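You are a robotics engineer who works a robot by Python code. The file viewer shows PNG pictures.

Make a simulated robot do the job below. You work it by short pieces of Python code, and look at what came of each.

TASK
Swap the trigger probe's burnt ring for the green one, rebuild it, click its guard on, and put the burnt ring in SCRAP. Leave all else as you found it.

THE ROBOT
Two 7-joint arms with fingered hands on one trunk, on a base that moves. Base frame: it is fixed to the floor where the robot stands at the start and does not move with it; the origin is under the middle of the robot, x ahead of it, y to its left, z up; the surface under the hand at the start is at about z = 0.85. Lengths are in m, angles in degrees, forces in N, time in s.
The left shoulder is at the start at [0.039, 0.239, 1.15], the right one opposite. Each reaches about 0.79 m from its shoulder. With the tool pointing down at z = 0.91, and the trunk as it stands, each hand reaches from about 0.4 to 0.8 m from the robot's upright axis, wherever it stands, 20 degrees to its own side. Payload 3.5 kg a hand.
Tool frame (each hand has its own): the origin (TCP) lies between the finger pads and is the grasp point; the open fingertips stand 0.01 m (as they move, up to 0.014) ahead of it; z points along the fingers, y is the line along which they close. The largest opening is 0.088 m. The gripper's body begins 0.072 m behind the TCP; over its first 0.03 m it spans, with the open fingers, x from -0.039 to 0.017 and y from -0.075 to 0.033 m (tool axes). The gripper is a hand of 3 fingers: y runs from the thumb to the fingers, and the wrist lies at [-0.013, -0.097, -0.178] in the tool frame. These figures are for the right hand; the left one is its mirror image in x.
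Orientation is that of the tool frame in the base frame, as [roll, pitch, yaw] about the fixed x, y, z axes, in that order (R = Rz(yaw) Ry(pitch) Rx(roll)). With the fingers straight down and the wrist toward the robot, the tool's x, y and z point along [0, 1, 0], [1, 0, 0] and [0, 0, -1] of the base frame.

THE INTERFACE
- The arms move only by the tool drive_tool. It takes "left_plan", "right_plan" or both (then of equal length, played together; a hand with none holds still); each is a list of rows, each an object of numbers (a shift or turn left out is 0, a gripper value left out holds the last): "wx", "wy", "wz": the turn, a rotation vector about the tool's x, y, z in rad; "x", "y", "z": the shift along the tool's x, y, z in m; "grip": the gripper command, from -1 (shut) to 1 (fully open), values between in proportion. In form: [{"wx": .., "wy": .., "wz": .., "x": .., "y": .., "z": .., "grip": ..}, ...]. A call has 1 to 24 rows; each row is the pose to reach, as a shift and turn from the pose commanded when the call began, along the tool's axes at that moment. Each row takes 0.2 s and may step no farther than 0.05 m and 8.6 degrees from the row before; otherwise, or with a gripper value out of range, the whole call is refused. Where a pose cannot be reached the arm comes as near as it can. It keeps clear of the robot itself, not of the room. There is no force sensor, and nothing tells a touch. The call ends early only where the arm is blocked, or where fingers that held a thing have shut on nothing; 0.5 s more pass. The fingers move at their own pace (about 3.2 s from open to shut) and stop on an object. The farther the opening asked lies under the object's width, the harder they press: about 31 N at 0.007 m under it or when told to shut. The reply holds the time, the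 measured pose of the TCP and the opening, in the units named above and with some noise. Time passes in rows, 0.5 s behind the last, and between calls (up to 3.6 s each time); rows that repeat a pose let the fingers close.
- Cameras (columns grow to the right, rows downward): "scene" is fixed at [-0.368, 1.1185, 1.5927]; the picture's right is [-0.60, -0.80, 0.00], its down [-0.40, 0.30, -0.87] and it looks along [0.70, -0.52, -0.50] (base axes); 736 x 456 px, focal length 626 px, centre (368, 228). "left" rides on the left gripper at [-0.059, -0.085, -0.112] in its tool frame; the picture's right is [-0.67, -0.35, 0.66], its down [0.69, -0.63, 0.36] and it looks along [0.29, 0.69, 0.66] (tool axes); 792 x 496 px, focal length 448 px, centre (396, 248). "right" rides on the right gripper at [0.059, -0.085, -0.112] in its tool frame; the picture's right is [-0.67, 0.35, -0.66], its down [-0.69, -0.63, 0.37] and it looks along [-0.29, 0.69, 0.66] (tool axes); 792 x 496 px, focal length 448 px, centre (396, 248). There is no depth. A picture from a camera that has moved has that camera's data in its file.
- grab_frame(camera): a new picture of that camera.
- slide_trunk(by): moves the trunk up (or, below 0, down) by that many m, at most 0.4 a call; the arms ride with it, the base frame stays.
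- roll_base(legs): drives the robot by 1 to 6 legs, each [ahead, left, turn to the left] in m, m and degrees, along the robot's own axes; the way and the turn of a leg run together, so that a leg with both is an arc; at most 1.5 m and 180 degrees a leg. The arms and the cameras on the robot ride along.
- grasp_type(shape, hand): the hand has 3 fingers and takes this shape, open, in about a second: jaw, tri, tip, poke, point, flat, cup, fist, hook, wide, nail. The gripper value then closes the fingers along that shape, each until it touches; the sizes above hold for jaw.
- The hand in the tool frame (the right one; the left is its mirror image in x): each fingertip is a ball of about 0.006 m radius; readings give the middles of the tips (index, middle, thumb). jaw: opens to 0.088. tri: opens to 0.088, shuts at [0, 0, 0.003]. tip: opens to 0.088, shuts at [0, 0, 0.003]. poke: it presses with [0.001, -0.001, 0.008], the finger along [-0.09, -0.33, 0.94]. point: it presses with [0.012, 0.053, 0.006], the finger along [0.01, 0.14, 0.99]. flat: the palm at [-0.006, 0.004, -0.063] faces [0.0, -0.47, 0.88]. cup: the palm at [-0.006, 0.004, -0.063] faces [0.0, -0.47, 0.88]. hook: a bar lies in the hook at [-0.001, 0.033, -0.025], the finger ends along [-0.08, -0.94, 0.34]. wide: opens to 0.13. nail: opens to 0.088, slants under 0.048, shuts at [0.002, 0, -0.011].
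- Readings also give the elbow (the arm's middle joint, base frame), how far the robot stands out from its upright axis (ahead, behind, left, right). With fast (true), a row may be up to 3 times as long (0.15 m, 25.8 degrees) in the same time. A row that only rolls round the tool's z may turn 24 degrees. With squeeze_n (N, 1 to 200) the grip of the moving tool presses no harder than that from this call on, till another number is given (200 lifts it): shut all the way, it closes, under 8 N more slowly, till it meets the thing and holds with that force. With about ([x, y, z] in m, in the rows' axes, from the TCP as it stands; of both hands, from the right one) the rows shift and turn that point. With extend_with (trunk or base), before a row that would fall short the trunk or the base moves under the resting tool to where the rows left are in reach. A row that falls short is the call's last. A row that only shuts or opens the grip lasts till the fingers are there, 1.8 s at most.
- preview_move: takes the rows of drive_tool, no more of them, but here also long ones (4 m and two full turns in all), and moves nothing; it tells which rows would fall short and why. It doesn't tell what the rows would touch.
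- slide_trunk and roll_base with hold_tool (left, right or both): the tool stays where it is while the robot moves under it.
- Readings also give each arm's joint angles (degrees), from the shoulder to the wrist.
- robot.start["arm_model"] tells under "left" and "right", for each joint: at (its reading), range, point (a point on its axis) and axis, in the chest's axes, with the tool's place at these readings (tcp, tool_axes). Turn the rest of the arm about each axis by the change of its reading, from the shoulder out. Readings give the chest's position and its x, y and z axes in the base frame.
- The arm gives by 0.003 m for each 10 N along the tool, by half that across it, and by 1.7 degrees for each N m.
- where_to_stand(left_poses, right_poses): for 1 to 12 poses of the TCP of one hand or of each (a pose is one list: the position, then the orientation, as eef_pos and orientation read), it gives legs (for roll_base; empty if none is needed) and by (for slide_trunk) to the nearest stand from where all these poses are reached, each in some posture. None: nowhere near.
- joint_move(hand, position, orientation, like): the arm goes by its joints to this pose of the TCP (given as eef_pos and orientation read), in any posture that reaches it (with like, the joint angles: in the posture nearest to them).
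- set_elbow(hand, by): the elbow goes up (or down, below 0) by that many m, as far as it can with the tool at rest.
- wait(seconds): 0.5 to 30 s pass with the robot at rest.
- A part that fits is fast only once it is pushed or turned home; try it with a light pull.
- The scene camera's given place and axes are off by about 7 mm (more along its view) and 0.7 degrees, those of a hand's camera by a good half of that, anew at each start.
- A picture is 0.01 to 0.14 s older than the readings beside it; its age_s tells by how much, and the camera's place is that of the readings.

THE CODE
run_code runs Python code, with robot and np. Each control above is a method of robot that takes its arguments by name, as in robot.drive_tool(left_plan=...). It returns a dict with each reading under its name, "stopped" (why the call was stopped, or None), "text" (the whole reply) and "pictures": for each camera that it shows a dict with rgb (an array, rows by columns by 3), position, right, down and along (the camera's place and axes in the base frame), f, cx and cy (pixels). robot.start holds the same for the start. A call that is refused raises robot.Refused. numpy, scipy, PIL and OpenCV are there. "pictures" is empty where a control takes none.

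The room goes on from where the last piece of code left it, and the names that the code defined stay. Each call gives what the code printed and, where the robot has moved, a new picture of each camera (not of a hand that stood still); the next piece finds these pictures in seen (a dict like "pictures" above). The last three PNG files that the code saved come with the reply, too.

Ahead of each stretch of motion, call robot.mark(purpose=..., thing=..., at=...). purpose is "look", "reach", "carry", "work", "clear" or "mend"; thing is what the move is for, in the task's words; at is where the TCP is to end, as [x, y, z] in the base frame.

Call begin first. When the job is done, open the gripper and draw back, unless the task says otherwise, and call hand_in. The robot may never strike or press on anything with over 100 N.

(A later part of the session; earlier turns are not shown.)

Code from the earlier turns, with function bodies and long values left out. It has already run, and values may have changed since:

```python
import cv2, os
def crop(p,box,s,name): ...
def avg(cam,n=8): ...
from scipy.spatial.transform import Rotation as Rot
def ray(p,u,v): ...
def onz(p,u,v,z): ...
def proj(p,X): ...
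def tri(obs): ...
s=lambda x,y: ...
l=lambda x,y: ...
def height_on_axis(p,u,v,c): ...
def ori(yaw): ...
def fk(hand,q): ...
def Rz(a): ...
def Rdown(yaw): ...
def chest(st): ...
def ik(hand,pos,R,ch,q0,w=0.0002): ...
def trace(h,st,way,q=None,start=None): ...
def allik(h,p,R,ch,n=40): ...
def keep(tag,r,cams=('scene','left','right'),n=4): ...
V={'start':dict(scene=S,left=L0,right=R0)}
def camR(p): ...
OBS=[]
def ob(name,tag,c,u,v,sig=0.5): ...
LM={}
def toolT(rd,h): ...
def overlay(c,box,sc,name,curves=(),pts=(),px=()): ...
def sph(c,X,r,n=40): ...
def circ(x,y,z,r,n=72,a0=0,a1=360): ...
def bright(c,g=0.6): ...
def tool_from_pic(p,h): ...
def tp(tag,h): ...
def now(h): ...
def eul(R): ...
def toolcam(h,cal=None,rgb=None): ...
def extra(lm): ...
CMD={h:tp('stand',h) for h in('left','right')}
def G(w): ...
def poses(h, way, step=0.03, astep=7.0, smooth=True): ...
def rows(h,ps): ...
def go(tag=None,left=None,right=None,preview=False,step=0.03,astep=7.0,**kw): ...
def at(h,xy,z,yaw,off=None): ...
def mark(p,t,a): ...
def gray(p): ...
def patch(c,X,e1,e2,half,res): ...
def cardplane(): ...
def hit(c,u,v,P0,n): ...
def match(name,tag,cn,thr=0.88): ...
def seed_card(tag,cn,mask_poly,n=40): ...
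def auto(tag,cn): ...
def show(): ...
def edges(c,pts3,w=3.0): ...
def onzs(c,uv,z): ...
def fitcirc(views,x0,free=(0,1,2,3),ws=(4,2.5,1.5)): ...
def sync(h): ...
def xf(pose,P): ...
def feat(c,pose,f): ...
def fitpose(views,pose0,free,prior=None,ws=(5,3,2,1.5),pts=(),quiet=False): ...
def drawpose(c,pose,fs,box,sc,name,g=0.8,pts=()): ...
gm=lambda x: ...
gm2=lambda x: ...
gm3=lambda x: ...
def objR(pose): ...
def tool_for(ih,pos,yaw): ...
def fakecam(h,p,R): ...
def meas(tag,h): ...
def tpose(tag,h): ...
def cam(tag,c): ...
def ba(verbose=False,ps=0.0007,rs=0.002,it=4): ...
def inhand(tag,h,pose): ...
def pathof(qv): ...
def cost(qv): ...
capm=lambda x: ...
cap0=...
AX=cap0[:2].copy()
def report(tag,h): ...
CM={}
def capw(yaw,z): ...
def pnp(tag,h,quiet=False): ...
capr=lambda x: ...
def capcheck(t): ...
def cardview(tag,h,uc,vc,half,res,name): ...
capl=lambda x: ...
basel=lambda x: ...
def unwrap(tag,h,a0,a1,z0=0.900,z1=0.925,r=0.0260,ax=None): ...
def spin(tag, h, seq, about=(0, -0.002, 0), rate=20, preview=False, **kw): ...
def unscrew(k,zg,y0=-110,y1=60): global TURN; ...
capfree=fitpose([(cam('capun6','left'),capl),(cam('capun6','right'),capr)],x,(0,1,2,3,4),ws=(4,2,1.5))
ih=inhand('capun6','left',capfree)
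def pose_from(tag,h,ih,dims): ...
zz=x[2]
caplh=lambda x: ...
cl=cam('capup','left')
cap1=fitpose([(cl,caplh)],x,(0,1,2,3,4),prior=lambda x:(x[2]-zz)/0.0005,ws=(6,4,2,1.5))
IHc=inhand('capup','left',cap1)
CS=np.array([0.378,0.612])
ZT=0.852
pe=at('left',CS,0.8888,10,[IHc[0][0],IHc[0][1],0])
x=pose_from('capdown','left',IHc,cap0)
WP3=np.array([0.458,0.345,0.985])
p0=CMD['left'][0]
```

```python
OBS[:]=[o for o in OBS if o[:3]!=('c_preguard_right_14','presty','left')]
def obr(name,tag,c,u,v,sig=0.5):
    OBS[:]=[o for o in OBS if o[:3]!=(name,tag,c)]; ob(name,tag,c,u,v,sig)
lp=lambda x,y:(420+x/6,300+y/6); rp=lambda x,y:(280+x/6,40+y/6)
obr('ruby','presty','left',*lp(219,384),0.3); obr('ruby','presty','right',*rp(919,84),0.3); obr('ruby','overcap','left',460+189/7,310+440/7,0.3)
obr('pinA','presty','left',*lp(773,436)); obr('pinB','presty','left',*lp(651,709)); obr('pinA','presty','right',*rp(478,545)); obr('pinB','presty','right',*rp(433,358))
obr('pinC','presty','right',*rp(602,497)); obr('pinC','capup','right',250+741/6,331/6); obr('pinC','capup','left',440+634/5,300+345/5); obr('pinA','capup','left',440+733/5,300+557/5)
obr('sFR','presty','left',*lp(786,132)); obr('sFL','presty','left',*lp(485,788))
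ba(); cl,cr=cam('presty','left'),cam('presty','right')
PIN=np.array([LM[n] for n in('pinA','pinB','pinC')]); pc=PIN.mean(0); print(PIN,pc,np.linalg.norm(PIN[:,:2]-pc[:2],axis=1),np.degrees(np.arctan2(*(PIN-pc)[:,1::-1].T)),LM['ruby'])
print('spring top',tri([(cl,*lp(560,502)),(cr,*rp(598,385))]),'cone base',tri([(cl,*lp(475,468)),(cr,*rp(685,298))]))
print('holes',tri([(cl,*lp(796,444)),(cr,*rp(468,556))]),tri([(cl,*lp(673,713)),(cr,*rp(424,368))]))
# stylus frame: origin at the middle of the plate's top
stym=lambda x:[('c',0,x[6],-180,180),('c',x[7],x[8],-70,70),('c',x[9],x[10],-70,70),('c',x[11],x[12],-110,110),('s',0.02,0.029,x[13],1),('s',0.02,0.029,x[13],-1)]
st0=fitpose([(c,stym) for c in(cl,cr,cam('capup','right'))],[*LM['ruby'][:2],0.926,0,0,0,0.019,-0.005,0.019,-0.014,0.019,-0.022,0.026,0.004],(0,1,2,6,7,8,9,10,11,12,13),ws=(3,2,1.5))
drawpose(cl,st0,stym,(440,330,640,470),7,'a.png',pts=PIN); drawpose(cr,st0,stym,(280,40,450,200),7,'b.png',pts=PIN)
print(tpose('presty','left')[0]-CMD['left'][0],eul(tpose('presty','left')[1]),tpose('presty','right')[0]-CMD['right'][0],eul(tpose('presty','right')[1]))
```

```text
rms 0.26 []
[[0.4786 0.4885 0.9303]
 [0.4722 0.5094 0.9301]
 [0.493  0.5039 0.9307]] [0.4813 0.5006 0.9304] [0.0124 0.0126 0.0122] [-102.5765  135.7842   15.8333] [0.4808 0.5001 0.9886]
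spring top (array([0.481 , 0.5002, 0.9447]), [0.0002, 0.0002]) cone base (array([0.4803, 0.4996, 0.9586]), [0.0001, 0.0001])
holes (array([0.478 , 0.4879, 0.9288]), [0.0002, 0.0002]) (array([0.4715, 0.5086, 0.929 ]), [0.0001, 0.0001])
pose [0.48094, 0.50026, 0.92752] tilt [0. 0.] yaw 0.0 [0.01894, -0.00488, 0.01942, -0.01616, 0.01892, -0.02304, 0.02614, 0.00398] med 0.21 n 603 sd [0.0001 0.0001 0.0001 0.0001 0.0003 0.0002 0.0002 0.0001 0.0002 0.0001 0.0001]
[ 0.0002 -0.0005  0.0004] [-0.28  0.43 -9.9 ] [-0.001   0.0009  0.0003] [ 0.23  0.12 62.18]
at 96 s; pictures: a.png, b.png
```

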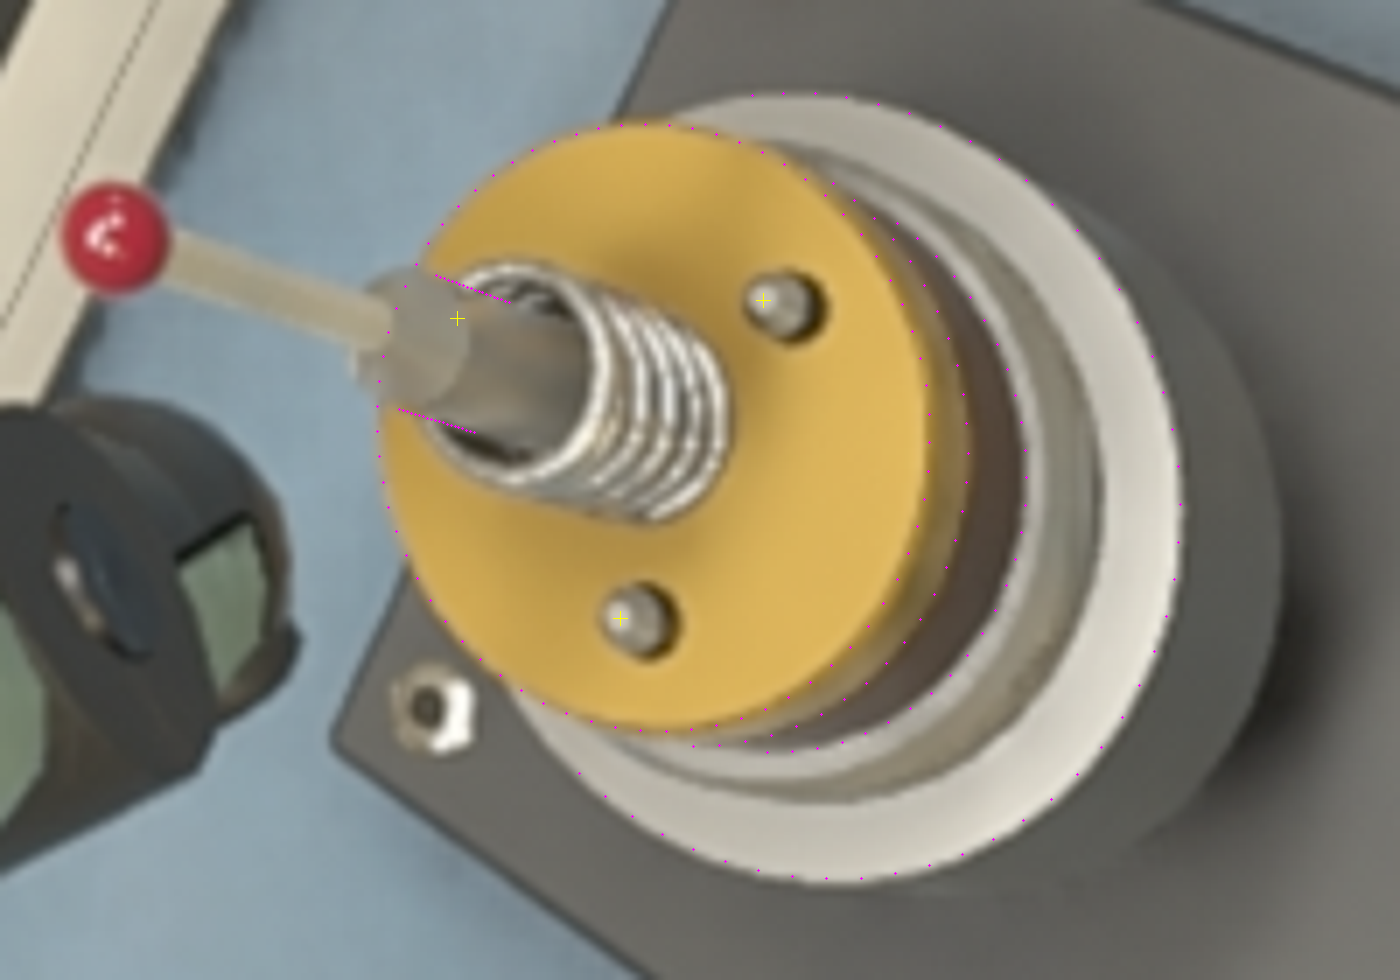

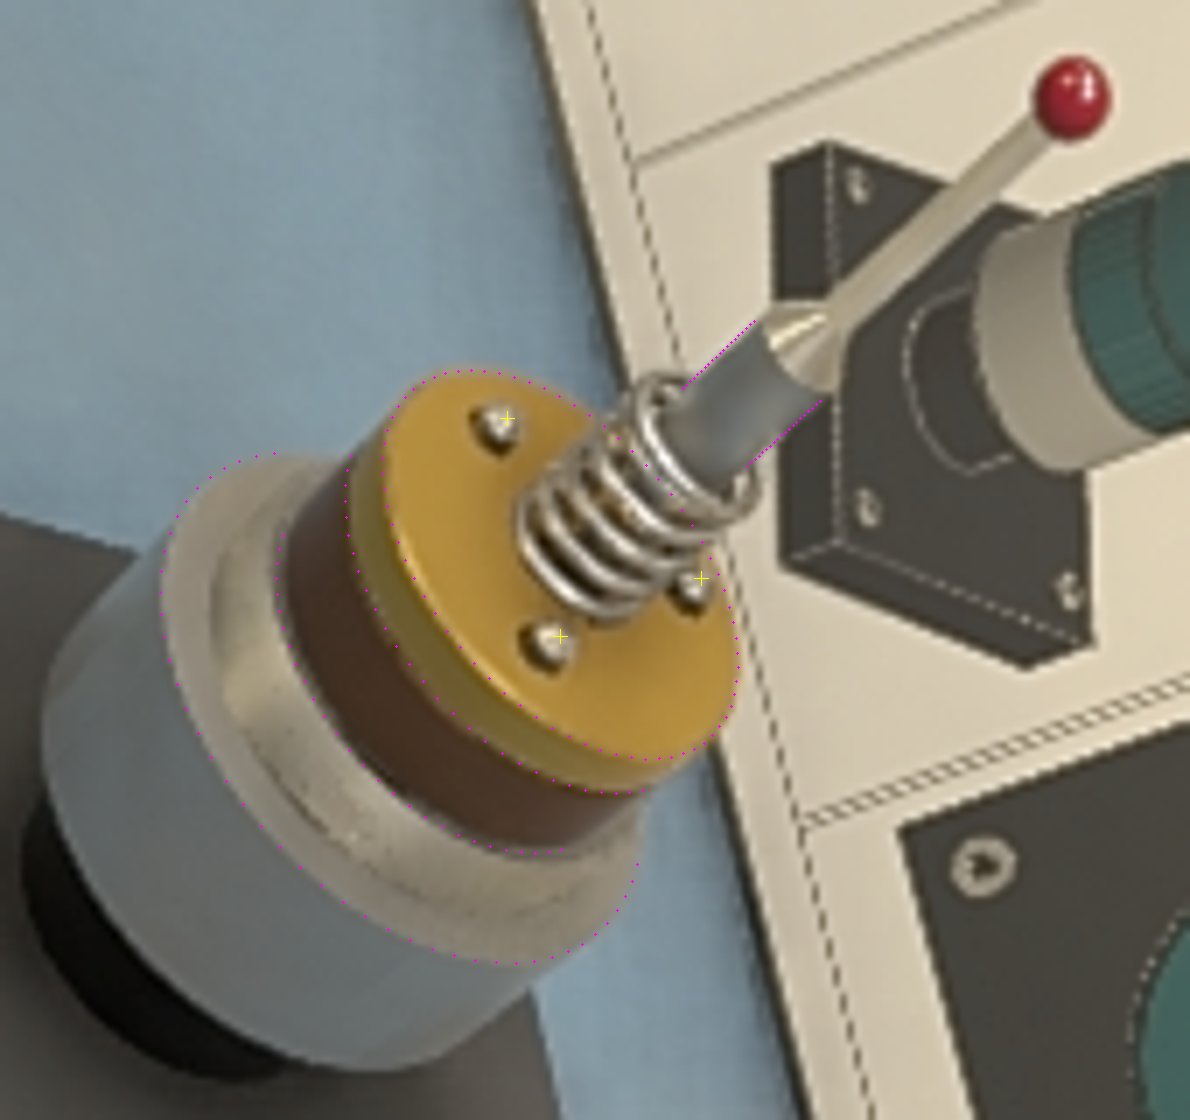

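```python
AX=st0[:2].copy()
p=at('left',AX,0.9552,-10,[0.0012,0,0])+[-0.0002,0.0002,0]
r=go('styaround',left=[(p+[0,0,0.015],-10,G(0.02),0.021),(p,-10,None,0.008)])
pnp('styaround','left'); pnp('styaround','right')
P_,R_=tpose('styaround','left'); print('stem in tool',R_.T@(np.r_[AX,0.9525]-P_))
crop(V['styaround']['right'],(300,0,500,170),7,'a.png')
```

```text
== styaround 4 rows; clock 97.1 stopped None trunk [-0.225, 0.23]
  left at [0.4794 0.4994 0.9538] [-0.32  0.05 -9.88] err mm [-1.08  0.16 -1.38] w 0.0181 tips [[-0.0052, 0.014, 0.0026], [0.0085, 0.0164, 0.003], [-0.0016, -0.0142, 0.0023]] q [81.0, 55.4, -68.2, 107.1, 82.2, -69.9, 62.1]
   left joints allow a turn about the tool's z of: [120.0, -120.0]
styaround left true [0.4797 0.499  0.9542] [-0.37  0.   -9.88] marks 6 med 0.2 true-cmd [-0.85 -0.25 -1.03]
styaround right true [0.456  0.3463 0.9851] [ 0.15  0.02 62.24] marks 8 med 0.2 true-cmd None
stem in tool [0.0014 0.001  0.0017]
at 97 s; pictures: scene, left, a.png
```

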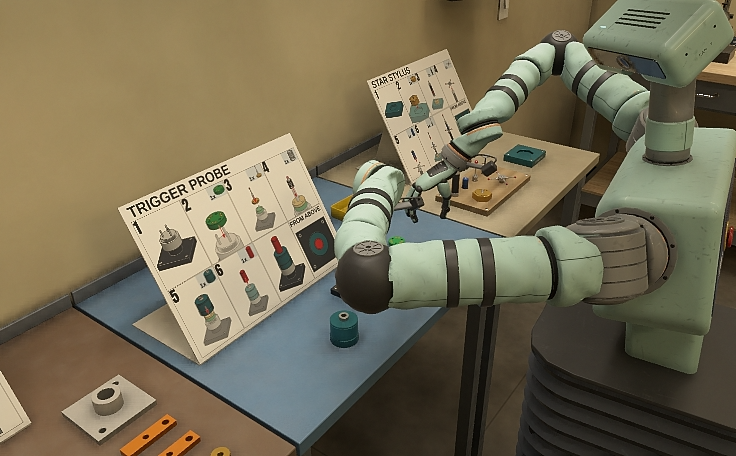

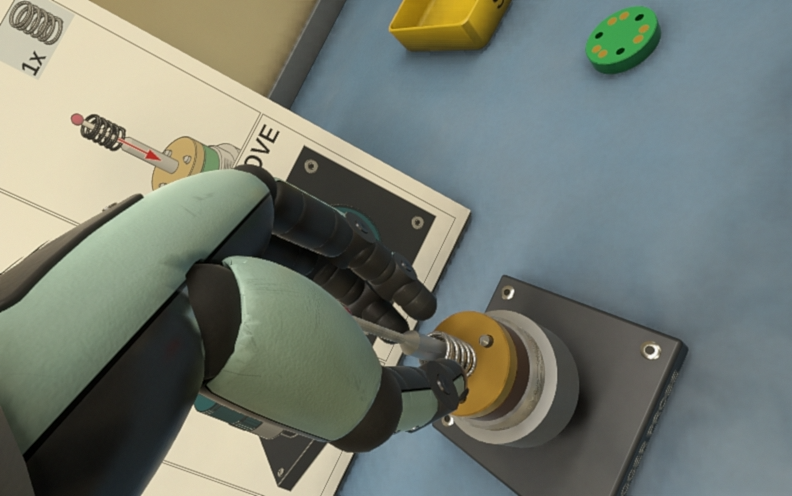

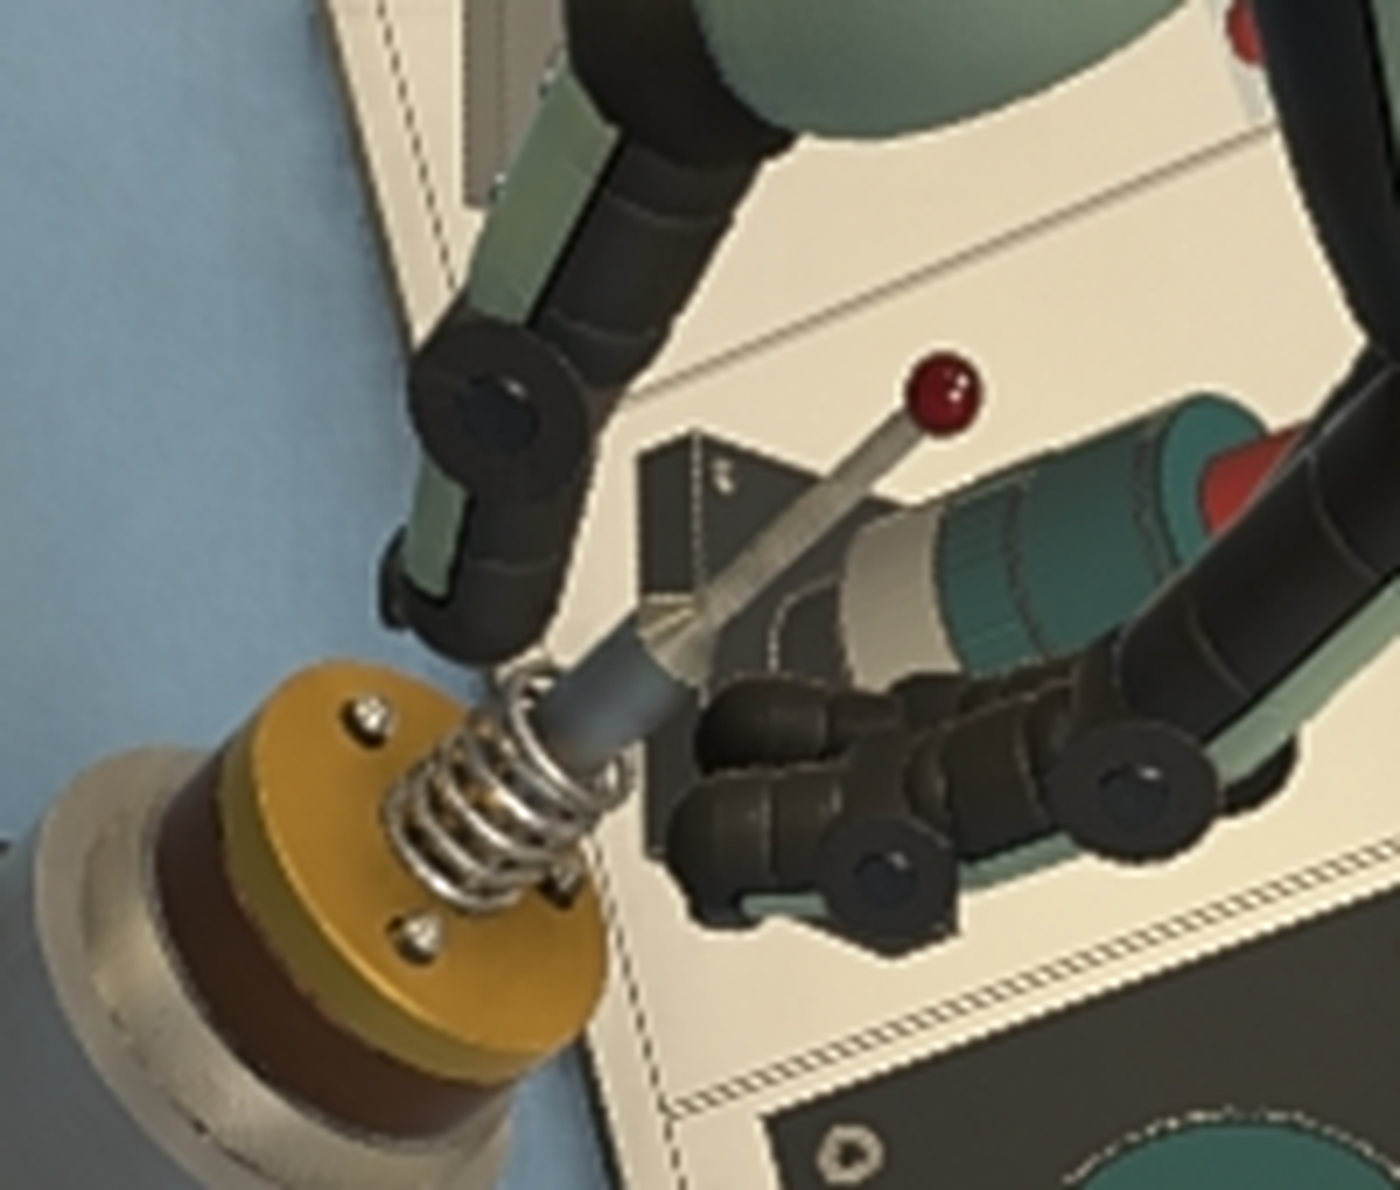

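```python
p=CMD['left'][0]+R_@np.array([0.0005,0.001,-0.0015])
r=go('stygrip',left=[(p,None,None),(p,None,-1)],squeeze_n=6)
pnp('stygrip','left'); pnp('stygrip','right')
P_,R_=tpose('stygrip','left'); print('stem in tool',R_.T@(np.r_[AX,0.9525]-P_))
drawpose(cam('stygrip','right'),st0,stym,(300,20,480,170),7,'a.png',pts=[LM['ruby']])
drawpose(cam('stygrip','left'),st0,stym,(340,270,560,440),6,'b.png',pts=[LM['ruby']])
```

```text
== stygrip 2 rows; clock 98.7 stopped None trunk [-0.225, 0.23]
  left at [0.4804 0.4993 0.957 ] [-0.32  0.1  -9.84] err mm [-1.23 -0.27  0.26] w 0.0 tips [[-0.0043, -0.0013, 0.002], [0.0103, 0.0068, 0.0025], [0.0003, -0.0076, 0.0019]] q [81.3, 55.2, -68.1, 106.5, 82.7, -69.9, 61.7]
   left joints allow a turn about the tool's z of: [120.0, -120.0]
stygrip left true [0.4816 0.4996 0.9568] [-0.33  0.03 -9.85] marks 6 med 0.28 true-cmd [ 0.02 -0.    0.15]
stygrip right true [0.4556 0.3459 0.9855] [ 0.21  0.02 62.3 ] marks 9 med 0.12 true-cmd None
stem in tool [ 0.0006 -0.0008  0.0043]
at 99 s; pictures: scene, left, a.png, b.png
```

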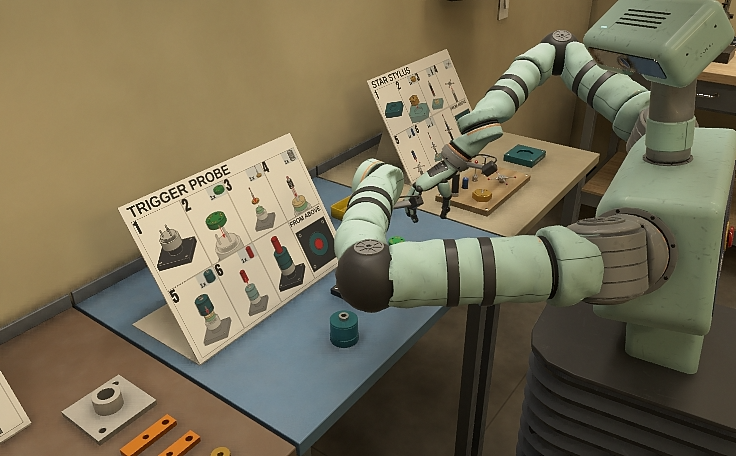

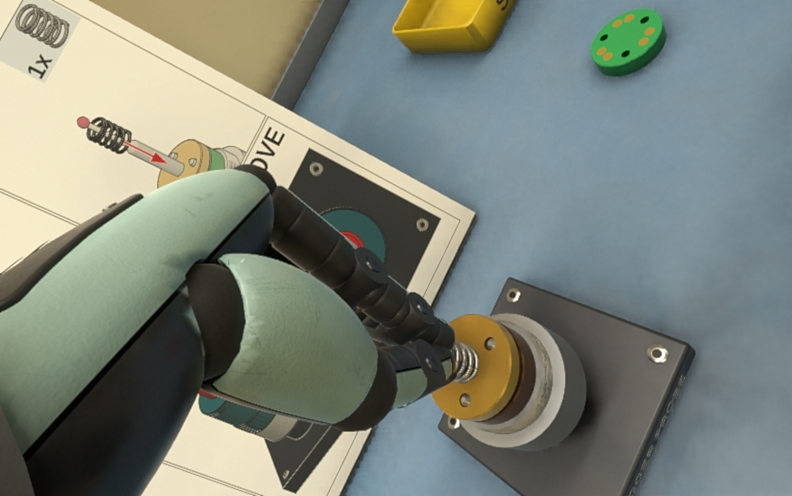

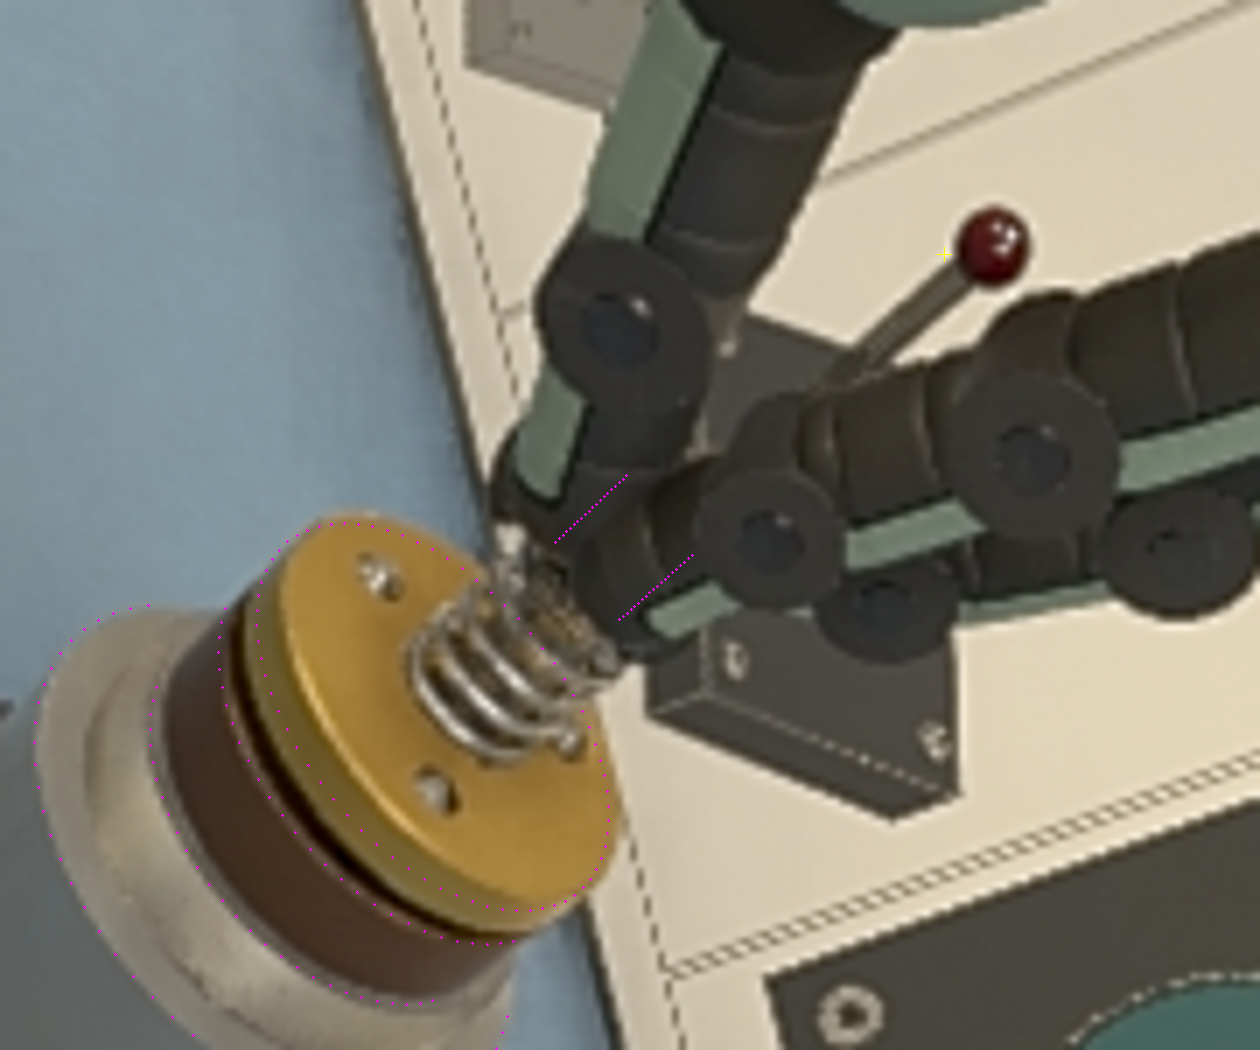

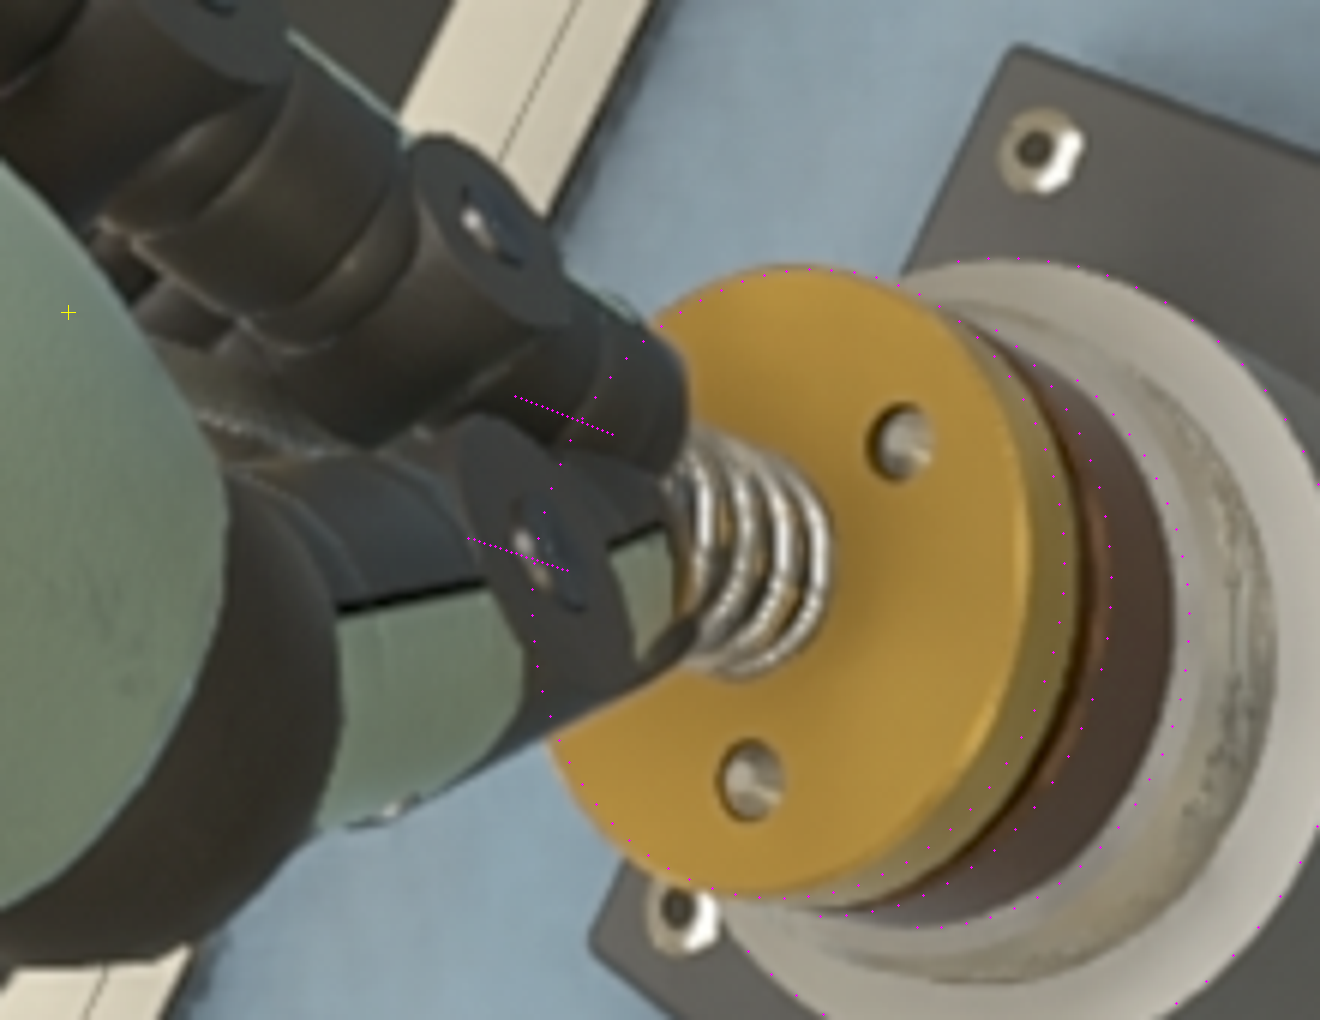

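```python
PR=0.0125; PA=17.0
def rubypx(c,guess,rad=13):
    u,v=np.int32(guess); im=c['rgb'][max(0,v-rad):v+rad+1,u-rad:u+rad+1].astype(float)
    m=((im[...,0]>1.9*im[...,1])&(im[...,0]>1.6*im[...,2])).astype(np.uint8)
    cs_,_=cv2.findContours(m,cv2.RETR_EXTERNAL,cv2.CHAIN_APPROX_NONE); h_=cv2.convexHull(max(cs_,key=cv2.contourArea)); M_=cv2.moments(h_)
    return np.array([u-rad+M_['m10']/M_['m00']+.5,max(0,v-rad)+M_['m01']/M_['m00']+.5])
HR=LM['ruby'][2]-st0[2]
styR=lambda x:[('c',0,x[6],-140,140),('c',x[7],x[8],-70,70),('o',0.0005,PR,137,0.0023),('o',0.0005,PR,257,0.0023)]
styL=lambda x:[('c',0,x[6],-115,130),('c',x[7],x[8],-70,70),('o',0.0005,PR,137,0.0023),('o',0.0005,PR,257,0.0023)]
cl,cr=cam('stygrip','left'),cam('stygrip','right')
ru=rubypx(cr,(300+993/7,20+246/7)); print(ru)
pts=[(cr,[0,0,HR],ru,3),(cl,Rz(257)@[PR,0,0.0005],np.array([340+901/6,270+442/6]),1),(cl,Rz(137)@[PR,0,0.0005],np.array([340+751/6,270+781/6]),1)]
x=st0.copy(); x[2]+=0.001; x[3]=-0.08; x[4]=0.03
s1=fitpose([(cl,styL),(cr,styR)],x,range(6),pts=pts)
drawpose(cr,s1,styR,(300,20,480,170),7,'a.png',pts=xf(s1,[0,0,HR])); drawpose(cl,s1,styL,(340,270,560,440),6,'b.png')
IHs=inhand('stygrip','left',s1); print(IHs[0],IHs[0]+IHs[1]@[0,0,0.026])
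p,R=tool_for(IHs,[*AX,st0[2]+0.002],0); print(p-tpose('stygrip','left')[0],eul(R))
```

```text
[441.5952  55.3291]
pose [0.48162, 0.50089, 0.92892] tilt [-1.92  2.75] yaw 0.49 [0.01894, -0.00488, 0.01942, -0.01616, 0.01892, -0.02304, 0.02614, 0.00398] med 0.27 n 226 sd [0.0001 0.0001 0.0002 0.0067 0.0046 0.5534]
[ 0.0014 -0.0002  0.0279] [0.0023 0.0009 0.002 ]
[-0.002  -0.0015  0.0005] [  2.03  -2.34 -10.39]
at 99 s; pictures: a.png, b.png
```

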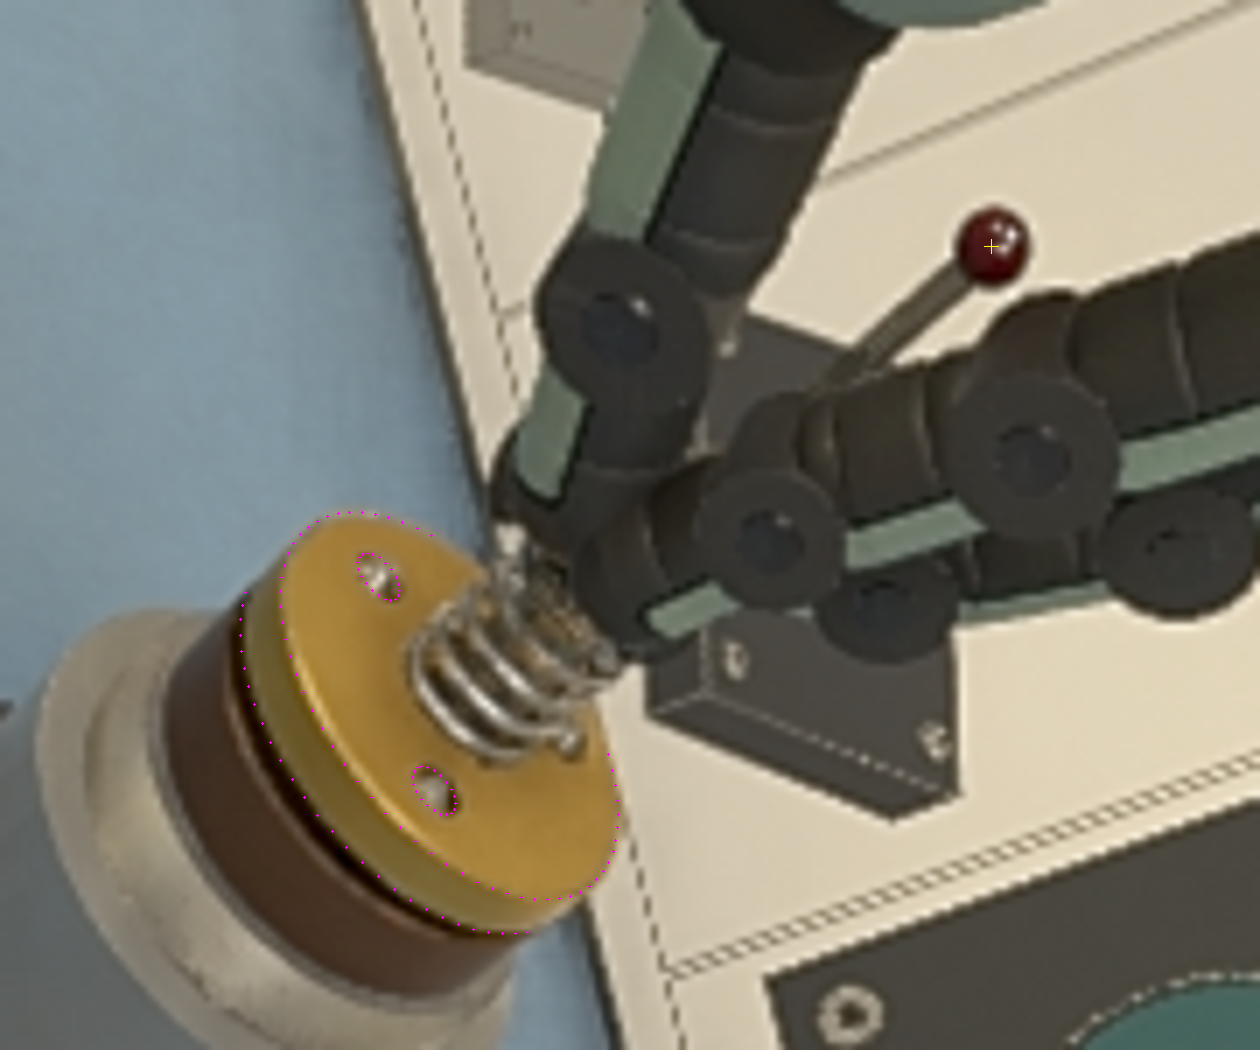

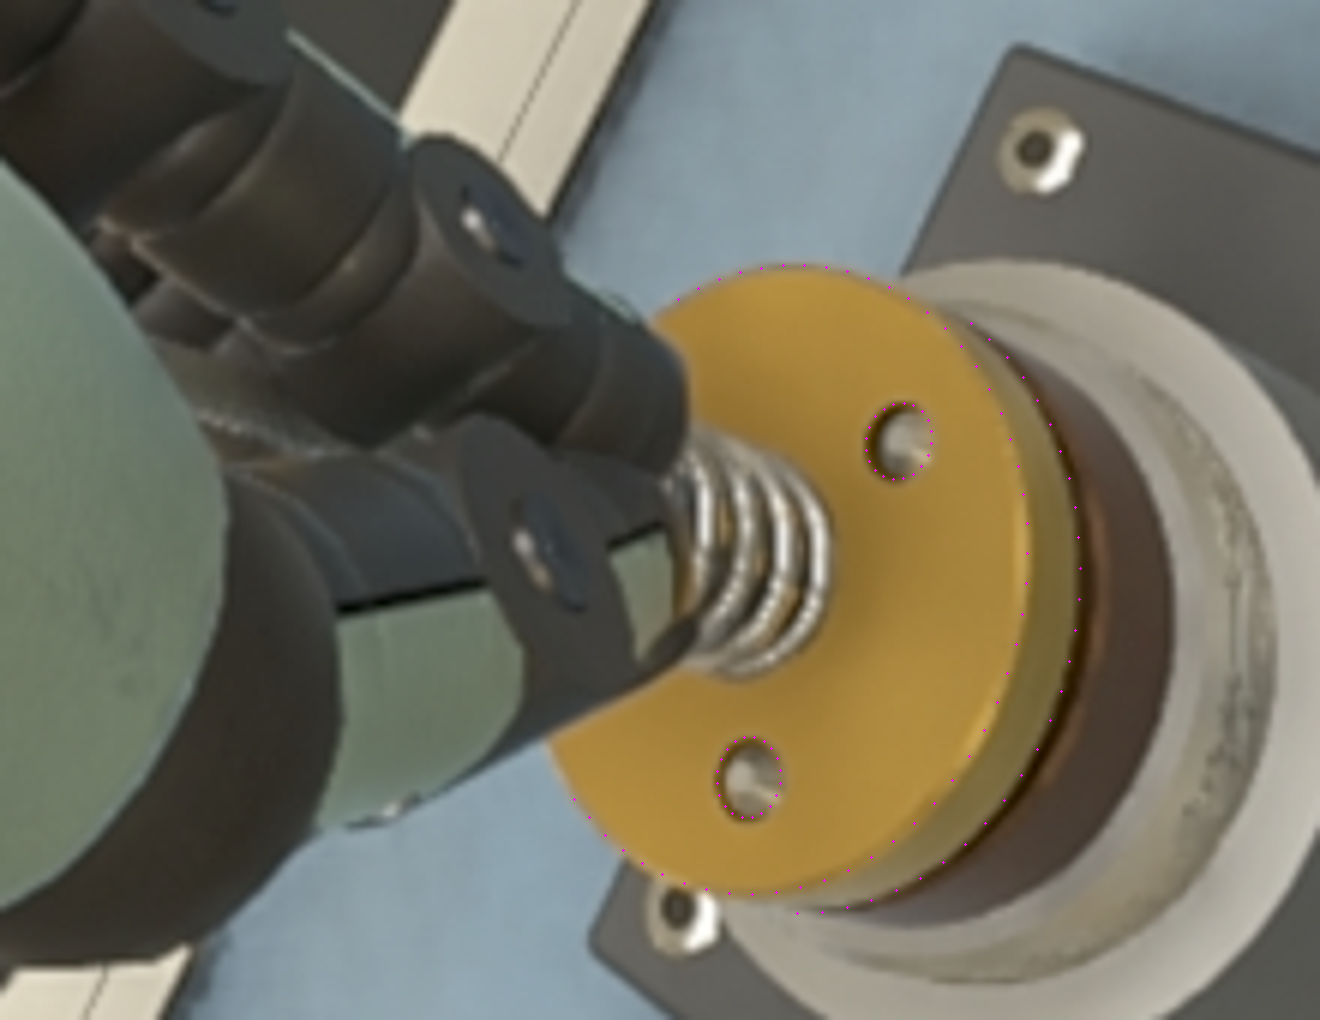

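```python
def cmd_for(tag,h,p,R):
    # command that brings the true tool pose to p,R, given the offset seen at 'tag'
    pt,Rt=tpose(tag,h); pc_,Rc=CM[(tag,h)]; return p+(pc_-pt),Rc@Rt.T@R
p,R=cmd_for('stygrip','left',*tool_for(IHs,[*AX,st0[2]+0.002],0))
mark('carry','stylus with its spring',[0.45,0.66,1.0])
r=go('styup',left=[(p,R),(p+[0,0,0.014],R,None,0.0035)])
pnp('styup','left'); pnp('styup','right')
def styfit(tag,ih,both=True,L=None,Rr=None):
    cl,cr=cam(tag,'left'),cam(tag,'right'); x=pose_from(tag,'left',ih,st0); L=L or styL; Rr=Rr or styR
    if both:
        pts=[]
        try: pts=[(cr,[0,0,HR],rubypx(cr,proj(cr,xf(x,[0,0,HR])[0]),16),3)]
        except Exception as e: print('no ruby')
        s_=fitpose([(cl,L),(cr,Rr)],x,range(6),pts=pts,ws=(6,4,2.5,1.5))
        u,v=np.int32(proj(cr,s_[:3])); drawpose(cr,s_,Rr,(u-70,v-100,u+110,v+65),7,'a.png',pts=xf(s_,[0,0,HR]))
    else: s_=fitpose([(cl,L)],x,range(6),prior=lambda y:(xf(y,[0,0,0.026])[0]-xf(x,[0,0,0.026])[0])/0.0003,ws=(6,4,2.5,1.5))
    drawpose(cl,s_,L,(380,280,600,460),6,'b.png'); ih2=inhand(tag,'left',s_)
    print('in hand',ih2[0],'turned by',Rot.from_matrix(ih2[1]@ih[1].T).as_rotvec(degrees=True)); return s_,ih2
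s2,IHs2=styfit('styup',IHs)
```

```text
== styup 5 rows; clock 100.2 stopped None trunk [-0.225, 0.23]
  left at [0.4788 0.4997 0.9704] [  2.39  -2.16 -10.75] err mm [-0.73  1.6  -0.84] w 0.0 tips [[-0.0041, 0.0005, 0.0018], [0.01, 0.0075, 0.004], [0.0003, -0.0053, 0.0022]] q [82.2, 56.5, -67.7, 109.8, 80.3, -71.2, 63.4]
   left joints allow a turn about the tool's z of: [120.0, -80.0]
styup left true [0.4789 0.4991 0.971 ] [  2.36  -2.2  -10.81] marks 8 med 0.15 true-cmd [-0.72  1.02 -0.18]
styup right true [0.4559 0.346  0.9854] [ 0.21  0.04 62.29] marks 10 med 0.14 true-cmd None
pose [0.48029, 0.50093, 0.94243] tilt [0.37 4.09] yaw 4.27 [0.01894, -0.00488, 0.01942, -0.01616, 0.01892, -0.02304, 0.02614, 0.00398] med 0.19 n 237 sd [0.0001 0.0001 0.0001 0.0062 0.0045 0.5015]
in hand [ 0.0009 -0.      0.0287] turned by [ 4.1309 -0.387  -4.5412]
at 100 s; pictures: scene, left, a.png, b.png
```

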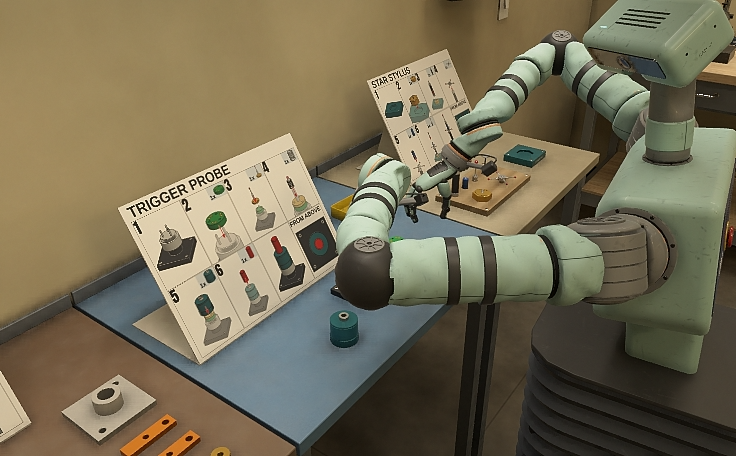

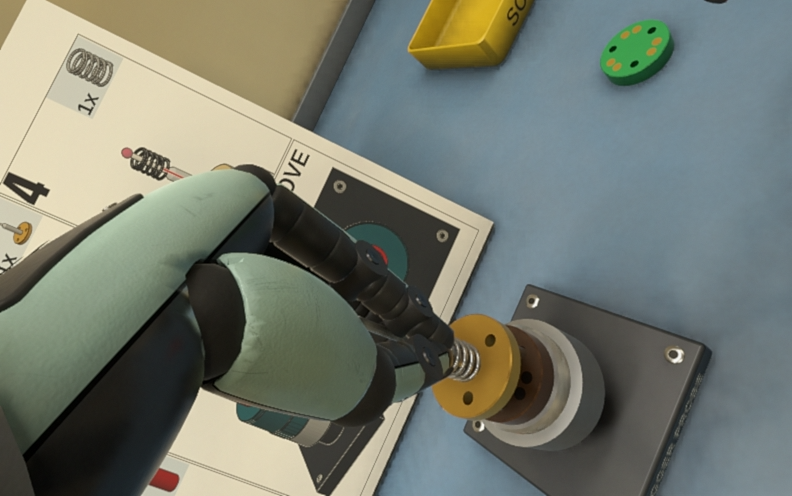

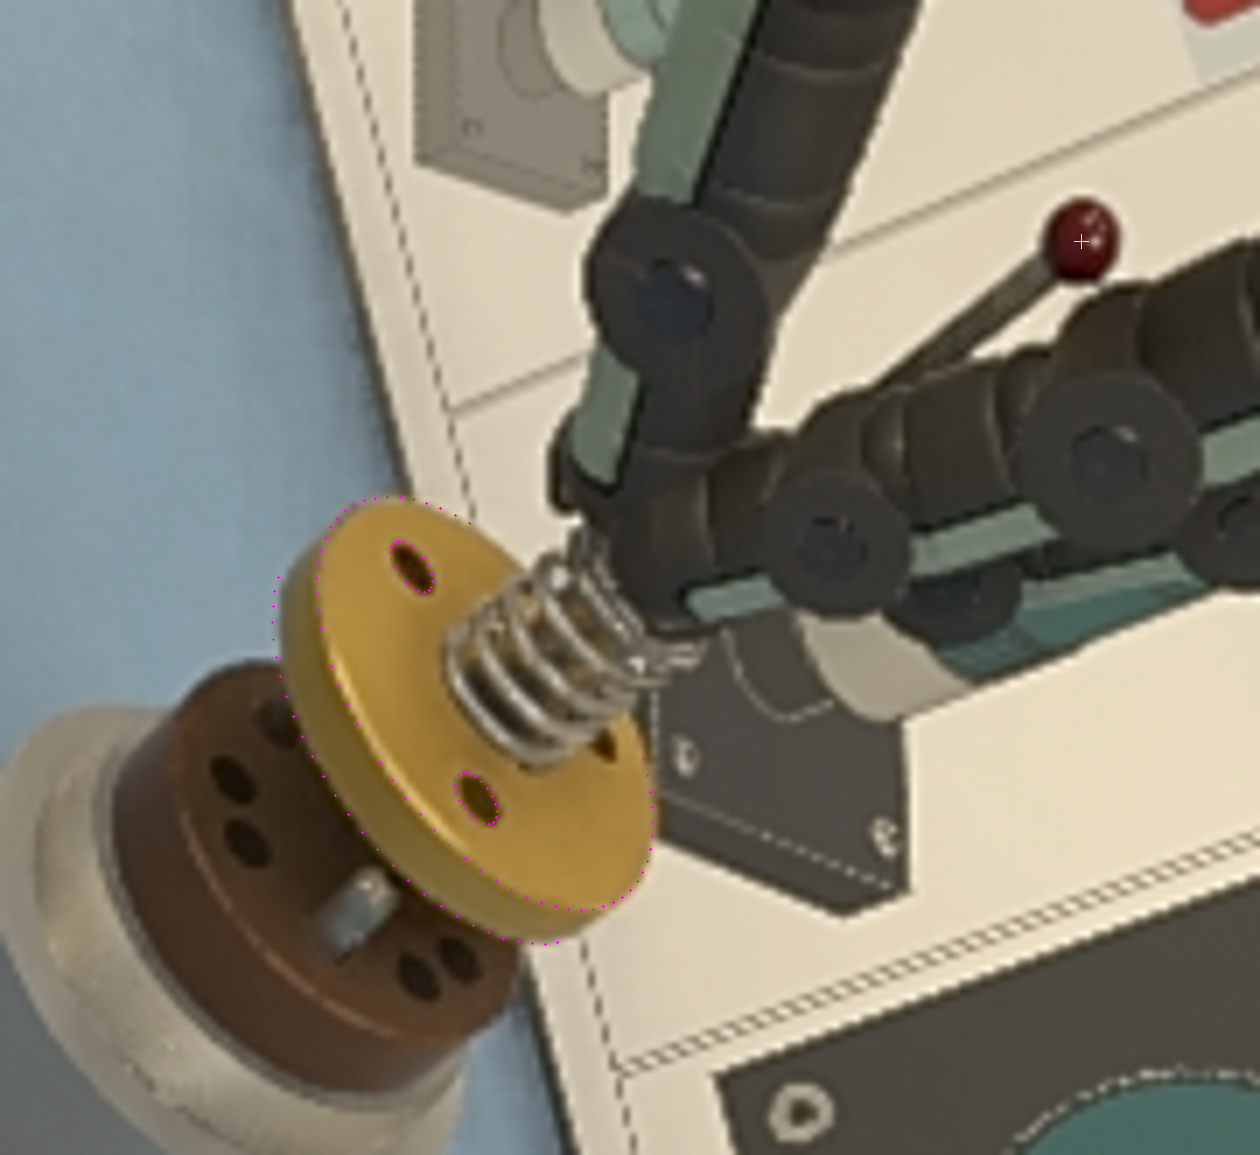

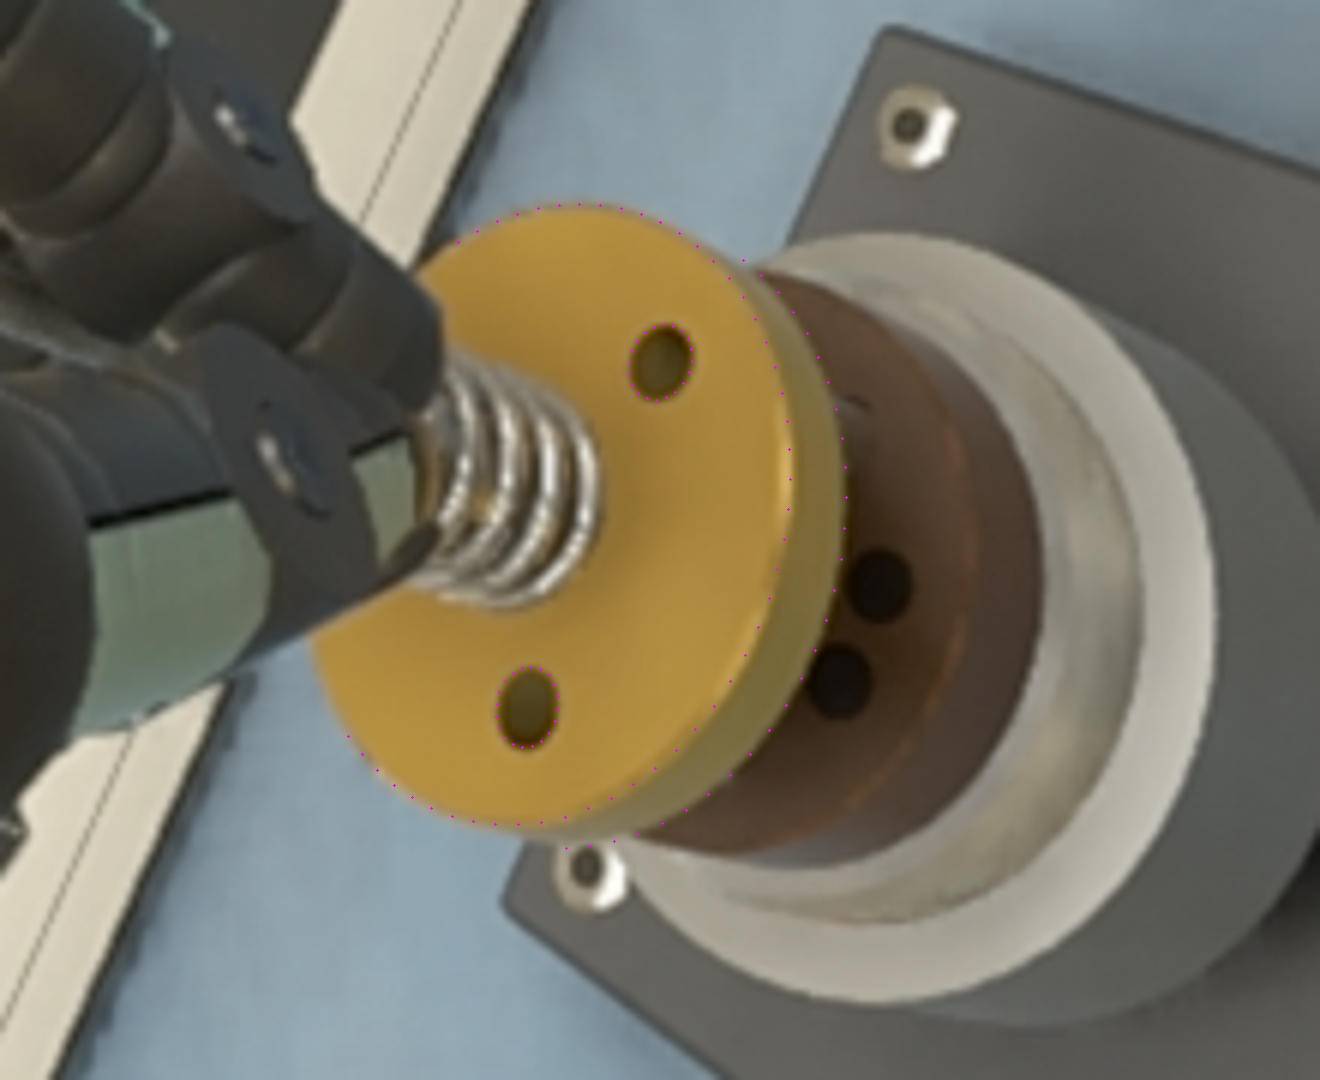

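```python
for xy in [(0.462,0.645),(0.45,0.67)]:
  for dy in(-35,-45,-55):
    for zz in(0.003,0.03):
        p,R=tool_for(IHs2,[*xy,ZT+0.006+zz],dy); print(xy,dy,zz,eul(R),np.round(proj(fakecam('left',p,R),np.array([[*AX,0.912],[*AX,0.945],LM['sNL'],LM['sFL'],LM['cs2'],LM['ring']]))).tolist())
```

```text
(0.462, 0.645) -35 0.003 [  2.77  -6.28 -50.11] [[408.0, 19.0], [352.0, -36.0], [547.0, 77.0], [423.0, 167.0], [332.0, 118.0], [410.0, -25.0]]
(0.462, 0.645) -35 0.03 [  2.77  -6.28 -50.11] [[446.0, 56.0], [398.0, 9.0], [578.0, 113.0], [457.0, 191.0], [361.0, 139.0], [432.0, -2.0]]
(0.462, 0.645) -45 0.003 [  2.77  -6.28 -60.11] [[371.0, 53.0], [317.0, 7.0], [505.0, 93.0], [398.0, 190.0], [302.0, 161.0], [363.0, 30.0]]
(0.462, 0.645) -45 0.03 [  2.77  -6.28 -60.11] [[410.0, 86.0], [362.0, 46.0], [537.0, 125.0], [432.0, 212.0], [332.0, 179.0], [385.0, 50.0]]
(0.462, 0.645) -55 0.003 [  2.77  -6.28 -70.11] [[339.0, 89.0], [285.0, 48.0], [468.0, 113.0], [376.0, 215.0], [276.0, 204.0], [324.0, 83.0]]
(0.462, 0.645) -55 0.03 [  2.77  -6.28 -70.11] [[378.0, 118.0], [330.0, 82.0], [500.0, 142.0], [411.0, 235.0], [306.0, 220.0], [346.0, 100.0]]
(0.45, 0.67) -35 0.003 [  2.77  -6.28 -50.11] [[401.0, -4.0], [349.0, -55.0], [527.0, 47.0], [416.0, 136.0], [331.0, 98.0], [405.0, -36.0]]
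(0.45, 0.67) -35 0.03 [  2.77  -6.28 -50.11] [[437.0, 32.0], [392.0, -13.0], [557.0, 83.0], [447.0, 160.0], [359.0, 118.0], [427.0, -13.0]]
(0.45, 0.67) -45 0.003 [  2.77  -6.28 -60.11] [[362.0, 37.0], [311.0, -7.0], [483.0, 72.0], [387.0, 164.0], [300.0, 143.0], [358.0, 22.0]]
(0.45, 0.67) -45 0.03 [  2.77  -6.28 -60.11] [[398.0, 68.0], [353.0, 30.0], [513.0, 103.0], [419.0, 186.0], [328.0, 161.0], [379.0, 41.0]]
(0.45, 0.67) -55 0.003 [  2.77  -6.28 -70.11] [[328.0, 77.0], [278.0, 39.0], [445.0, 99.0], [362.0, 194.0], [271.0, 188.0], [318.0, 77.0]]
(0.45, 0.67) -55 0.03 [  2.77  -6.28 -70.11] [[364.0, 105.0], [319.0, 71.0], [475.0, 126.0], [395.0, 214.0], [300.0, 204.0], [339.0, 93.0]]
at 100 s; pictures: none, as the robot has not moved
```

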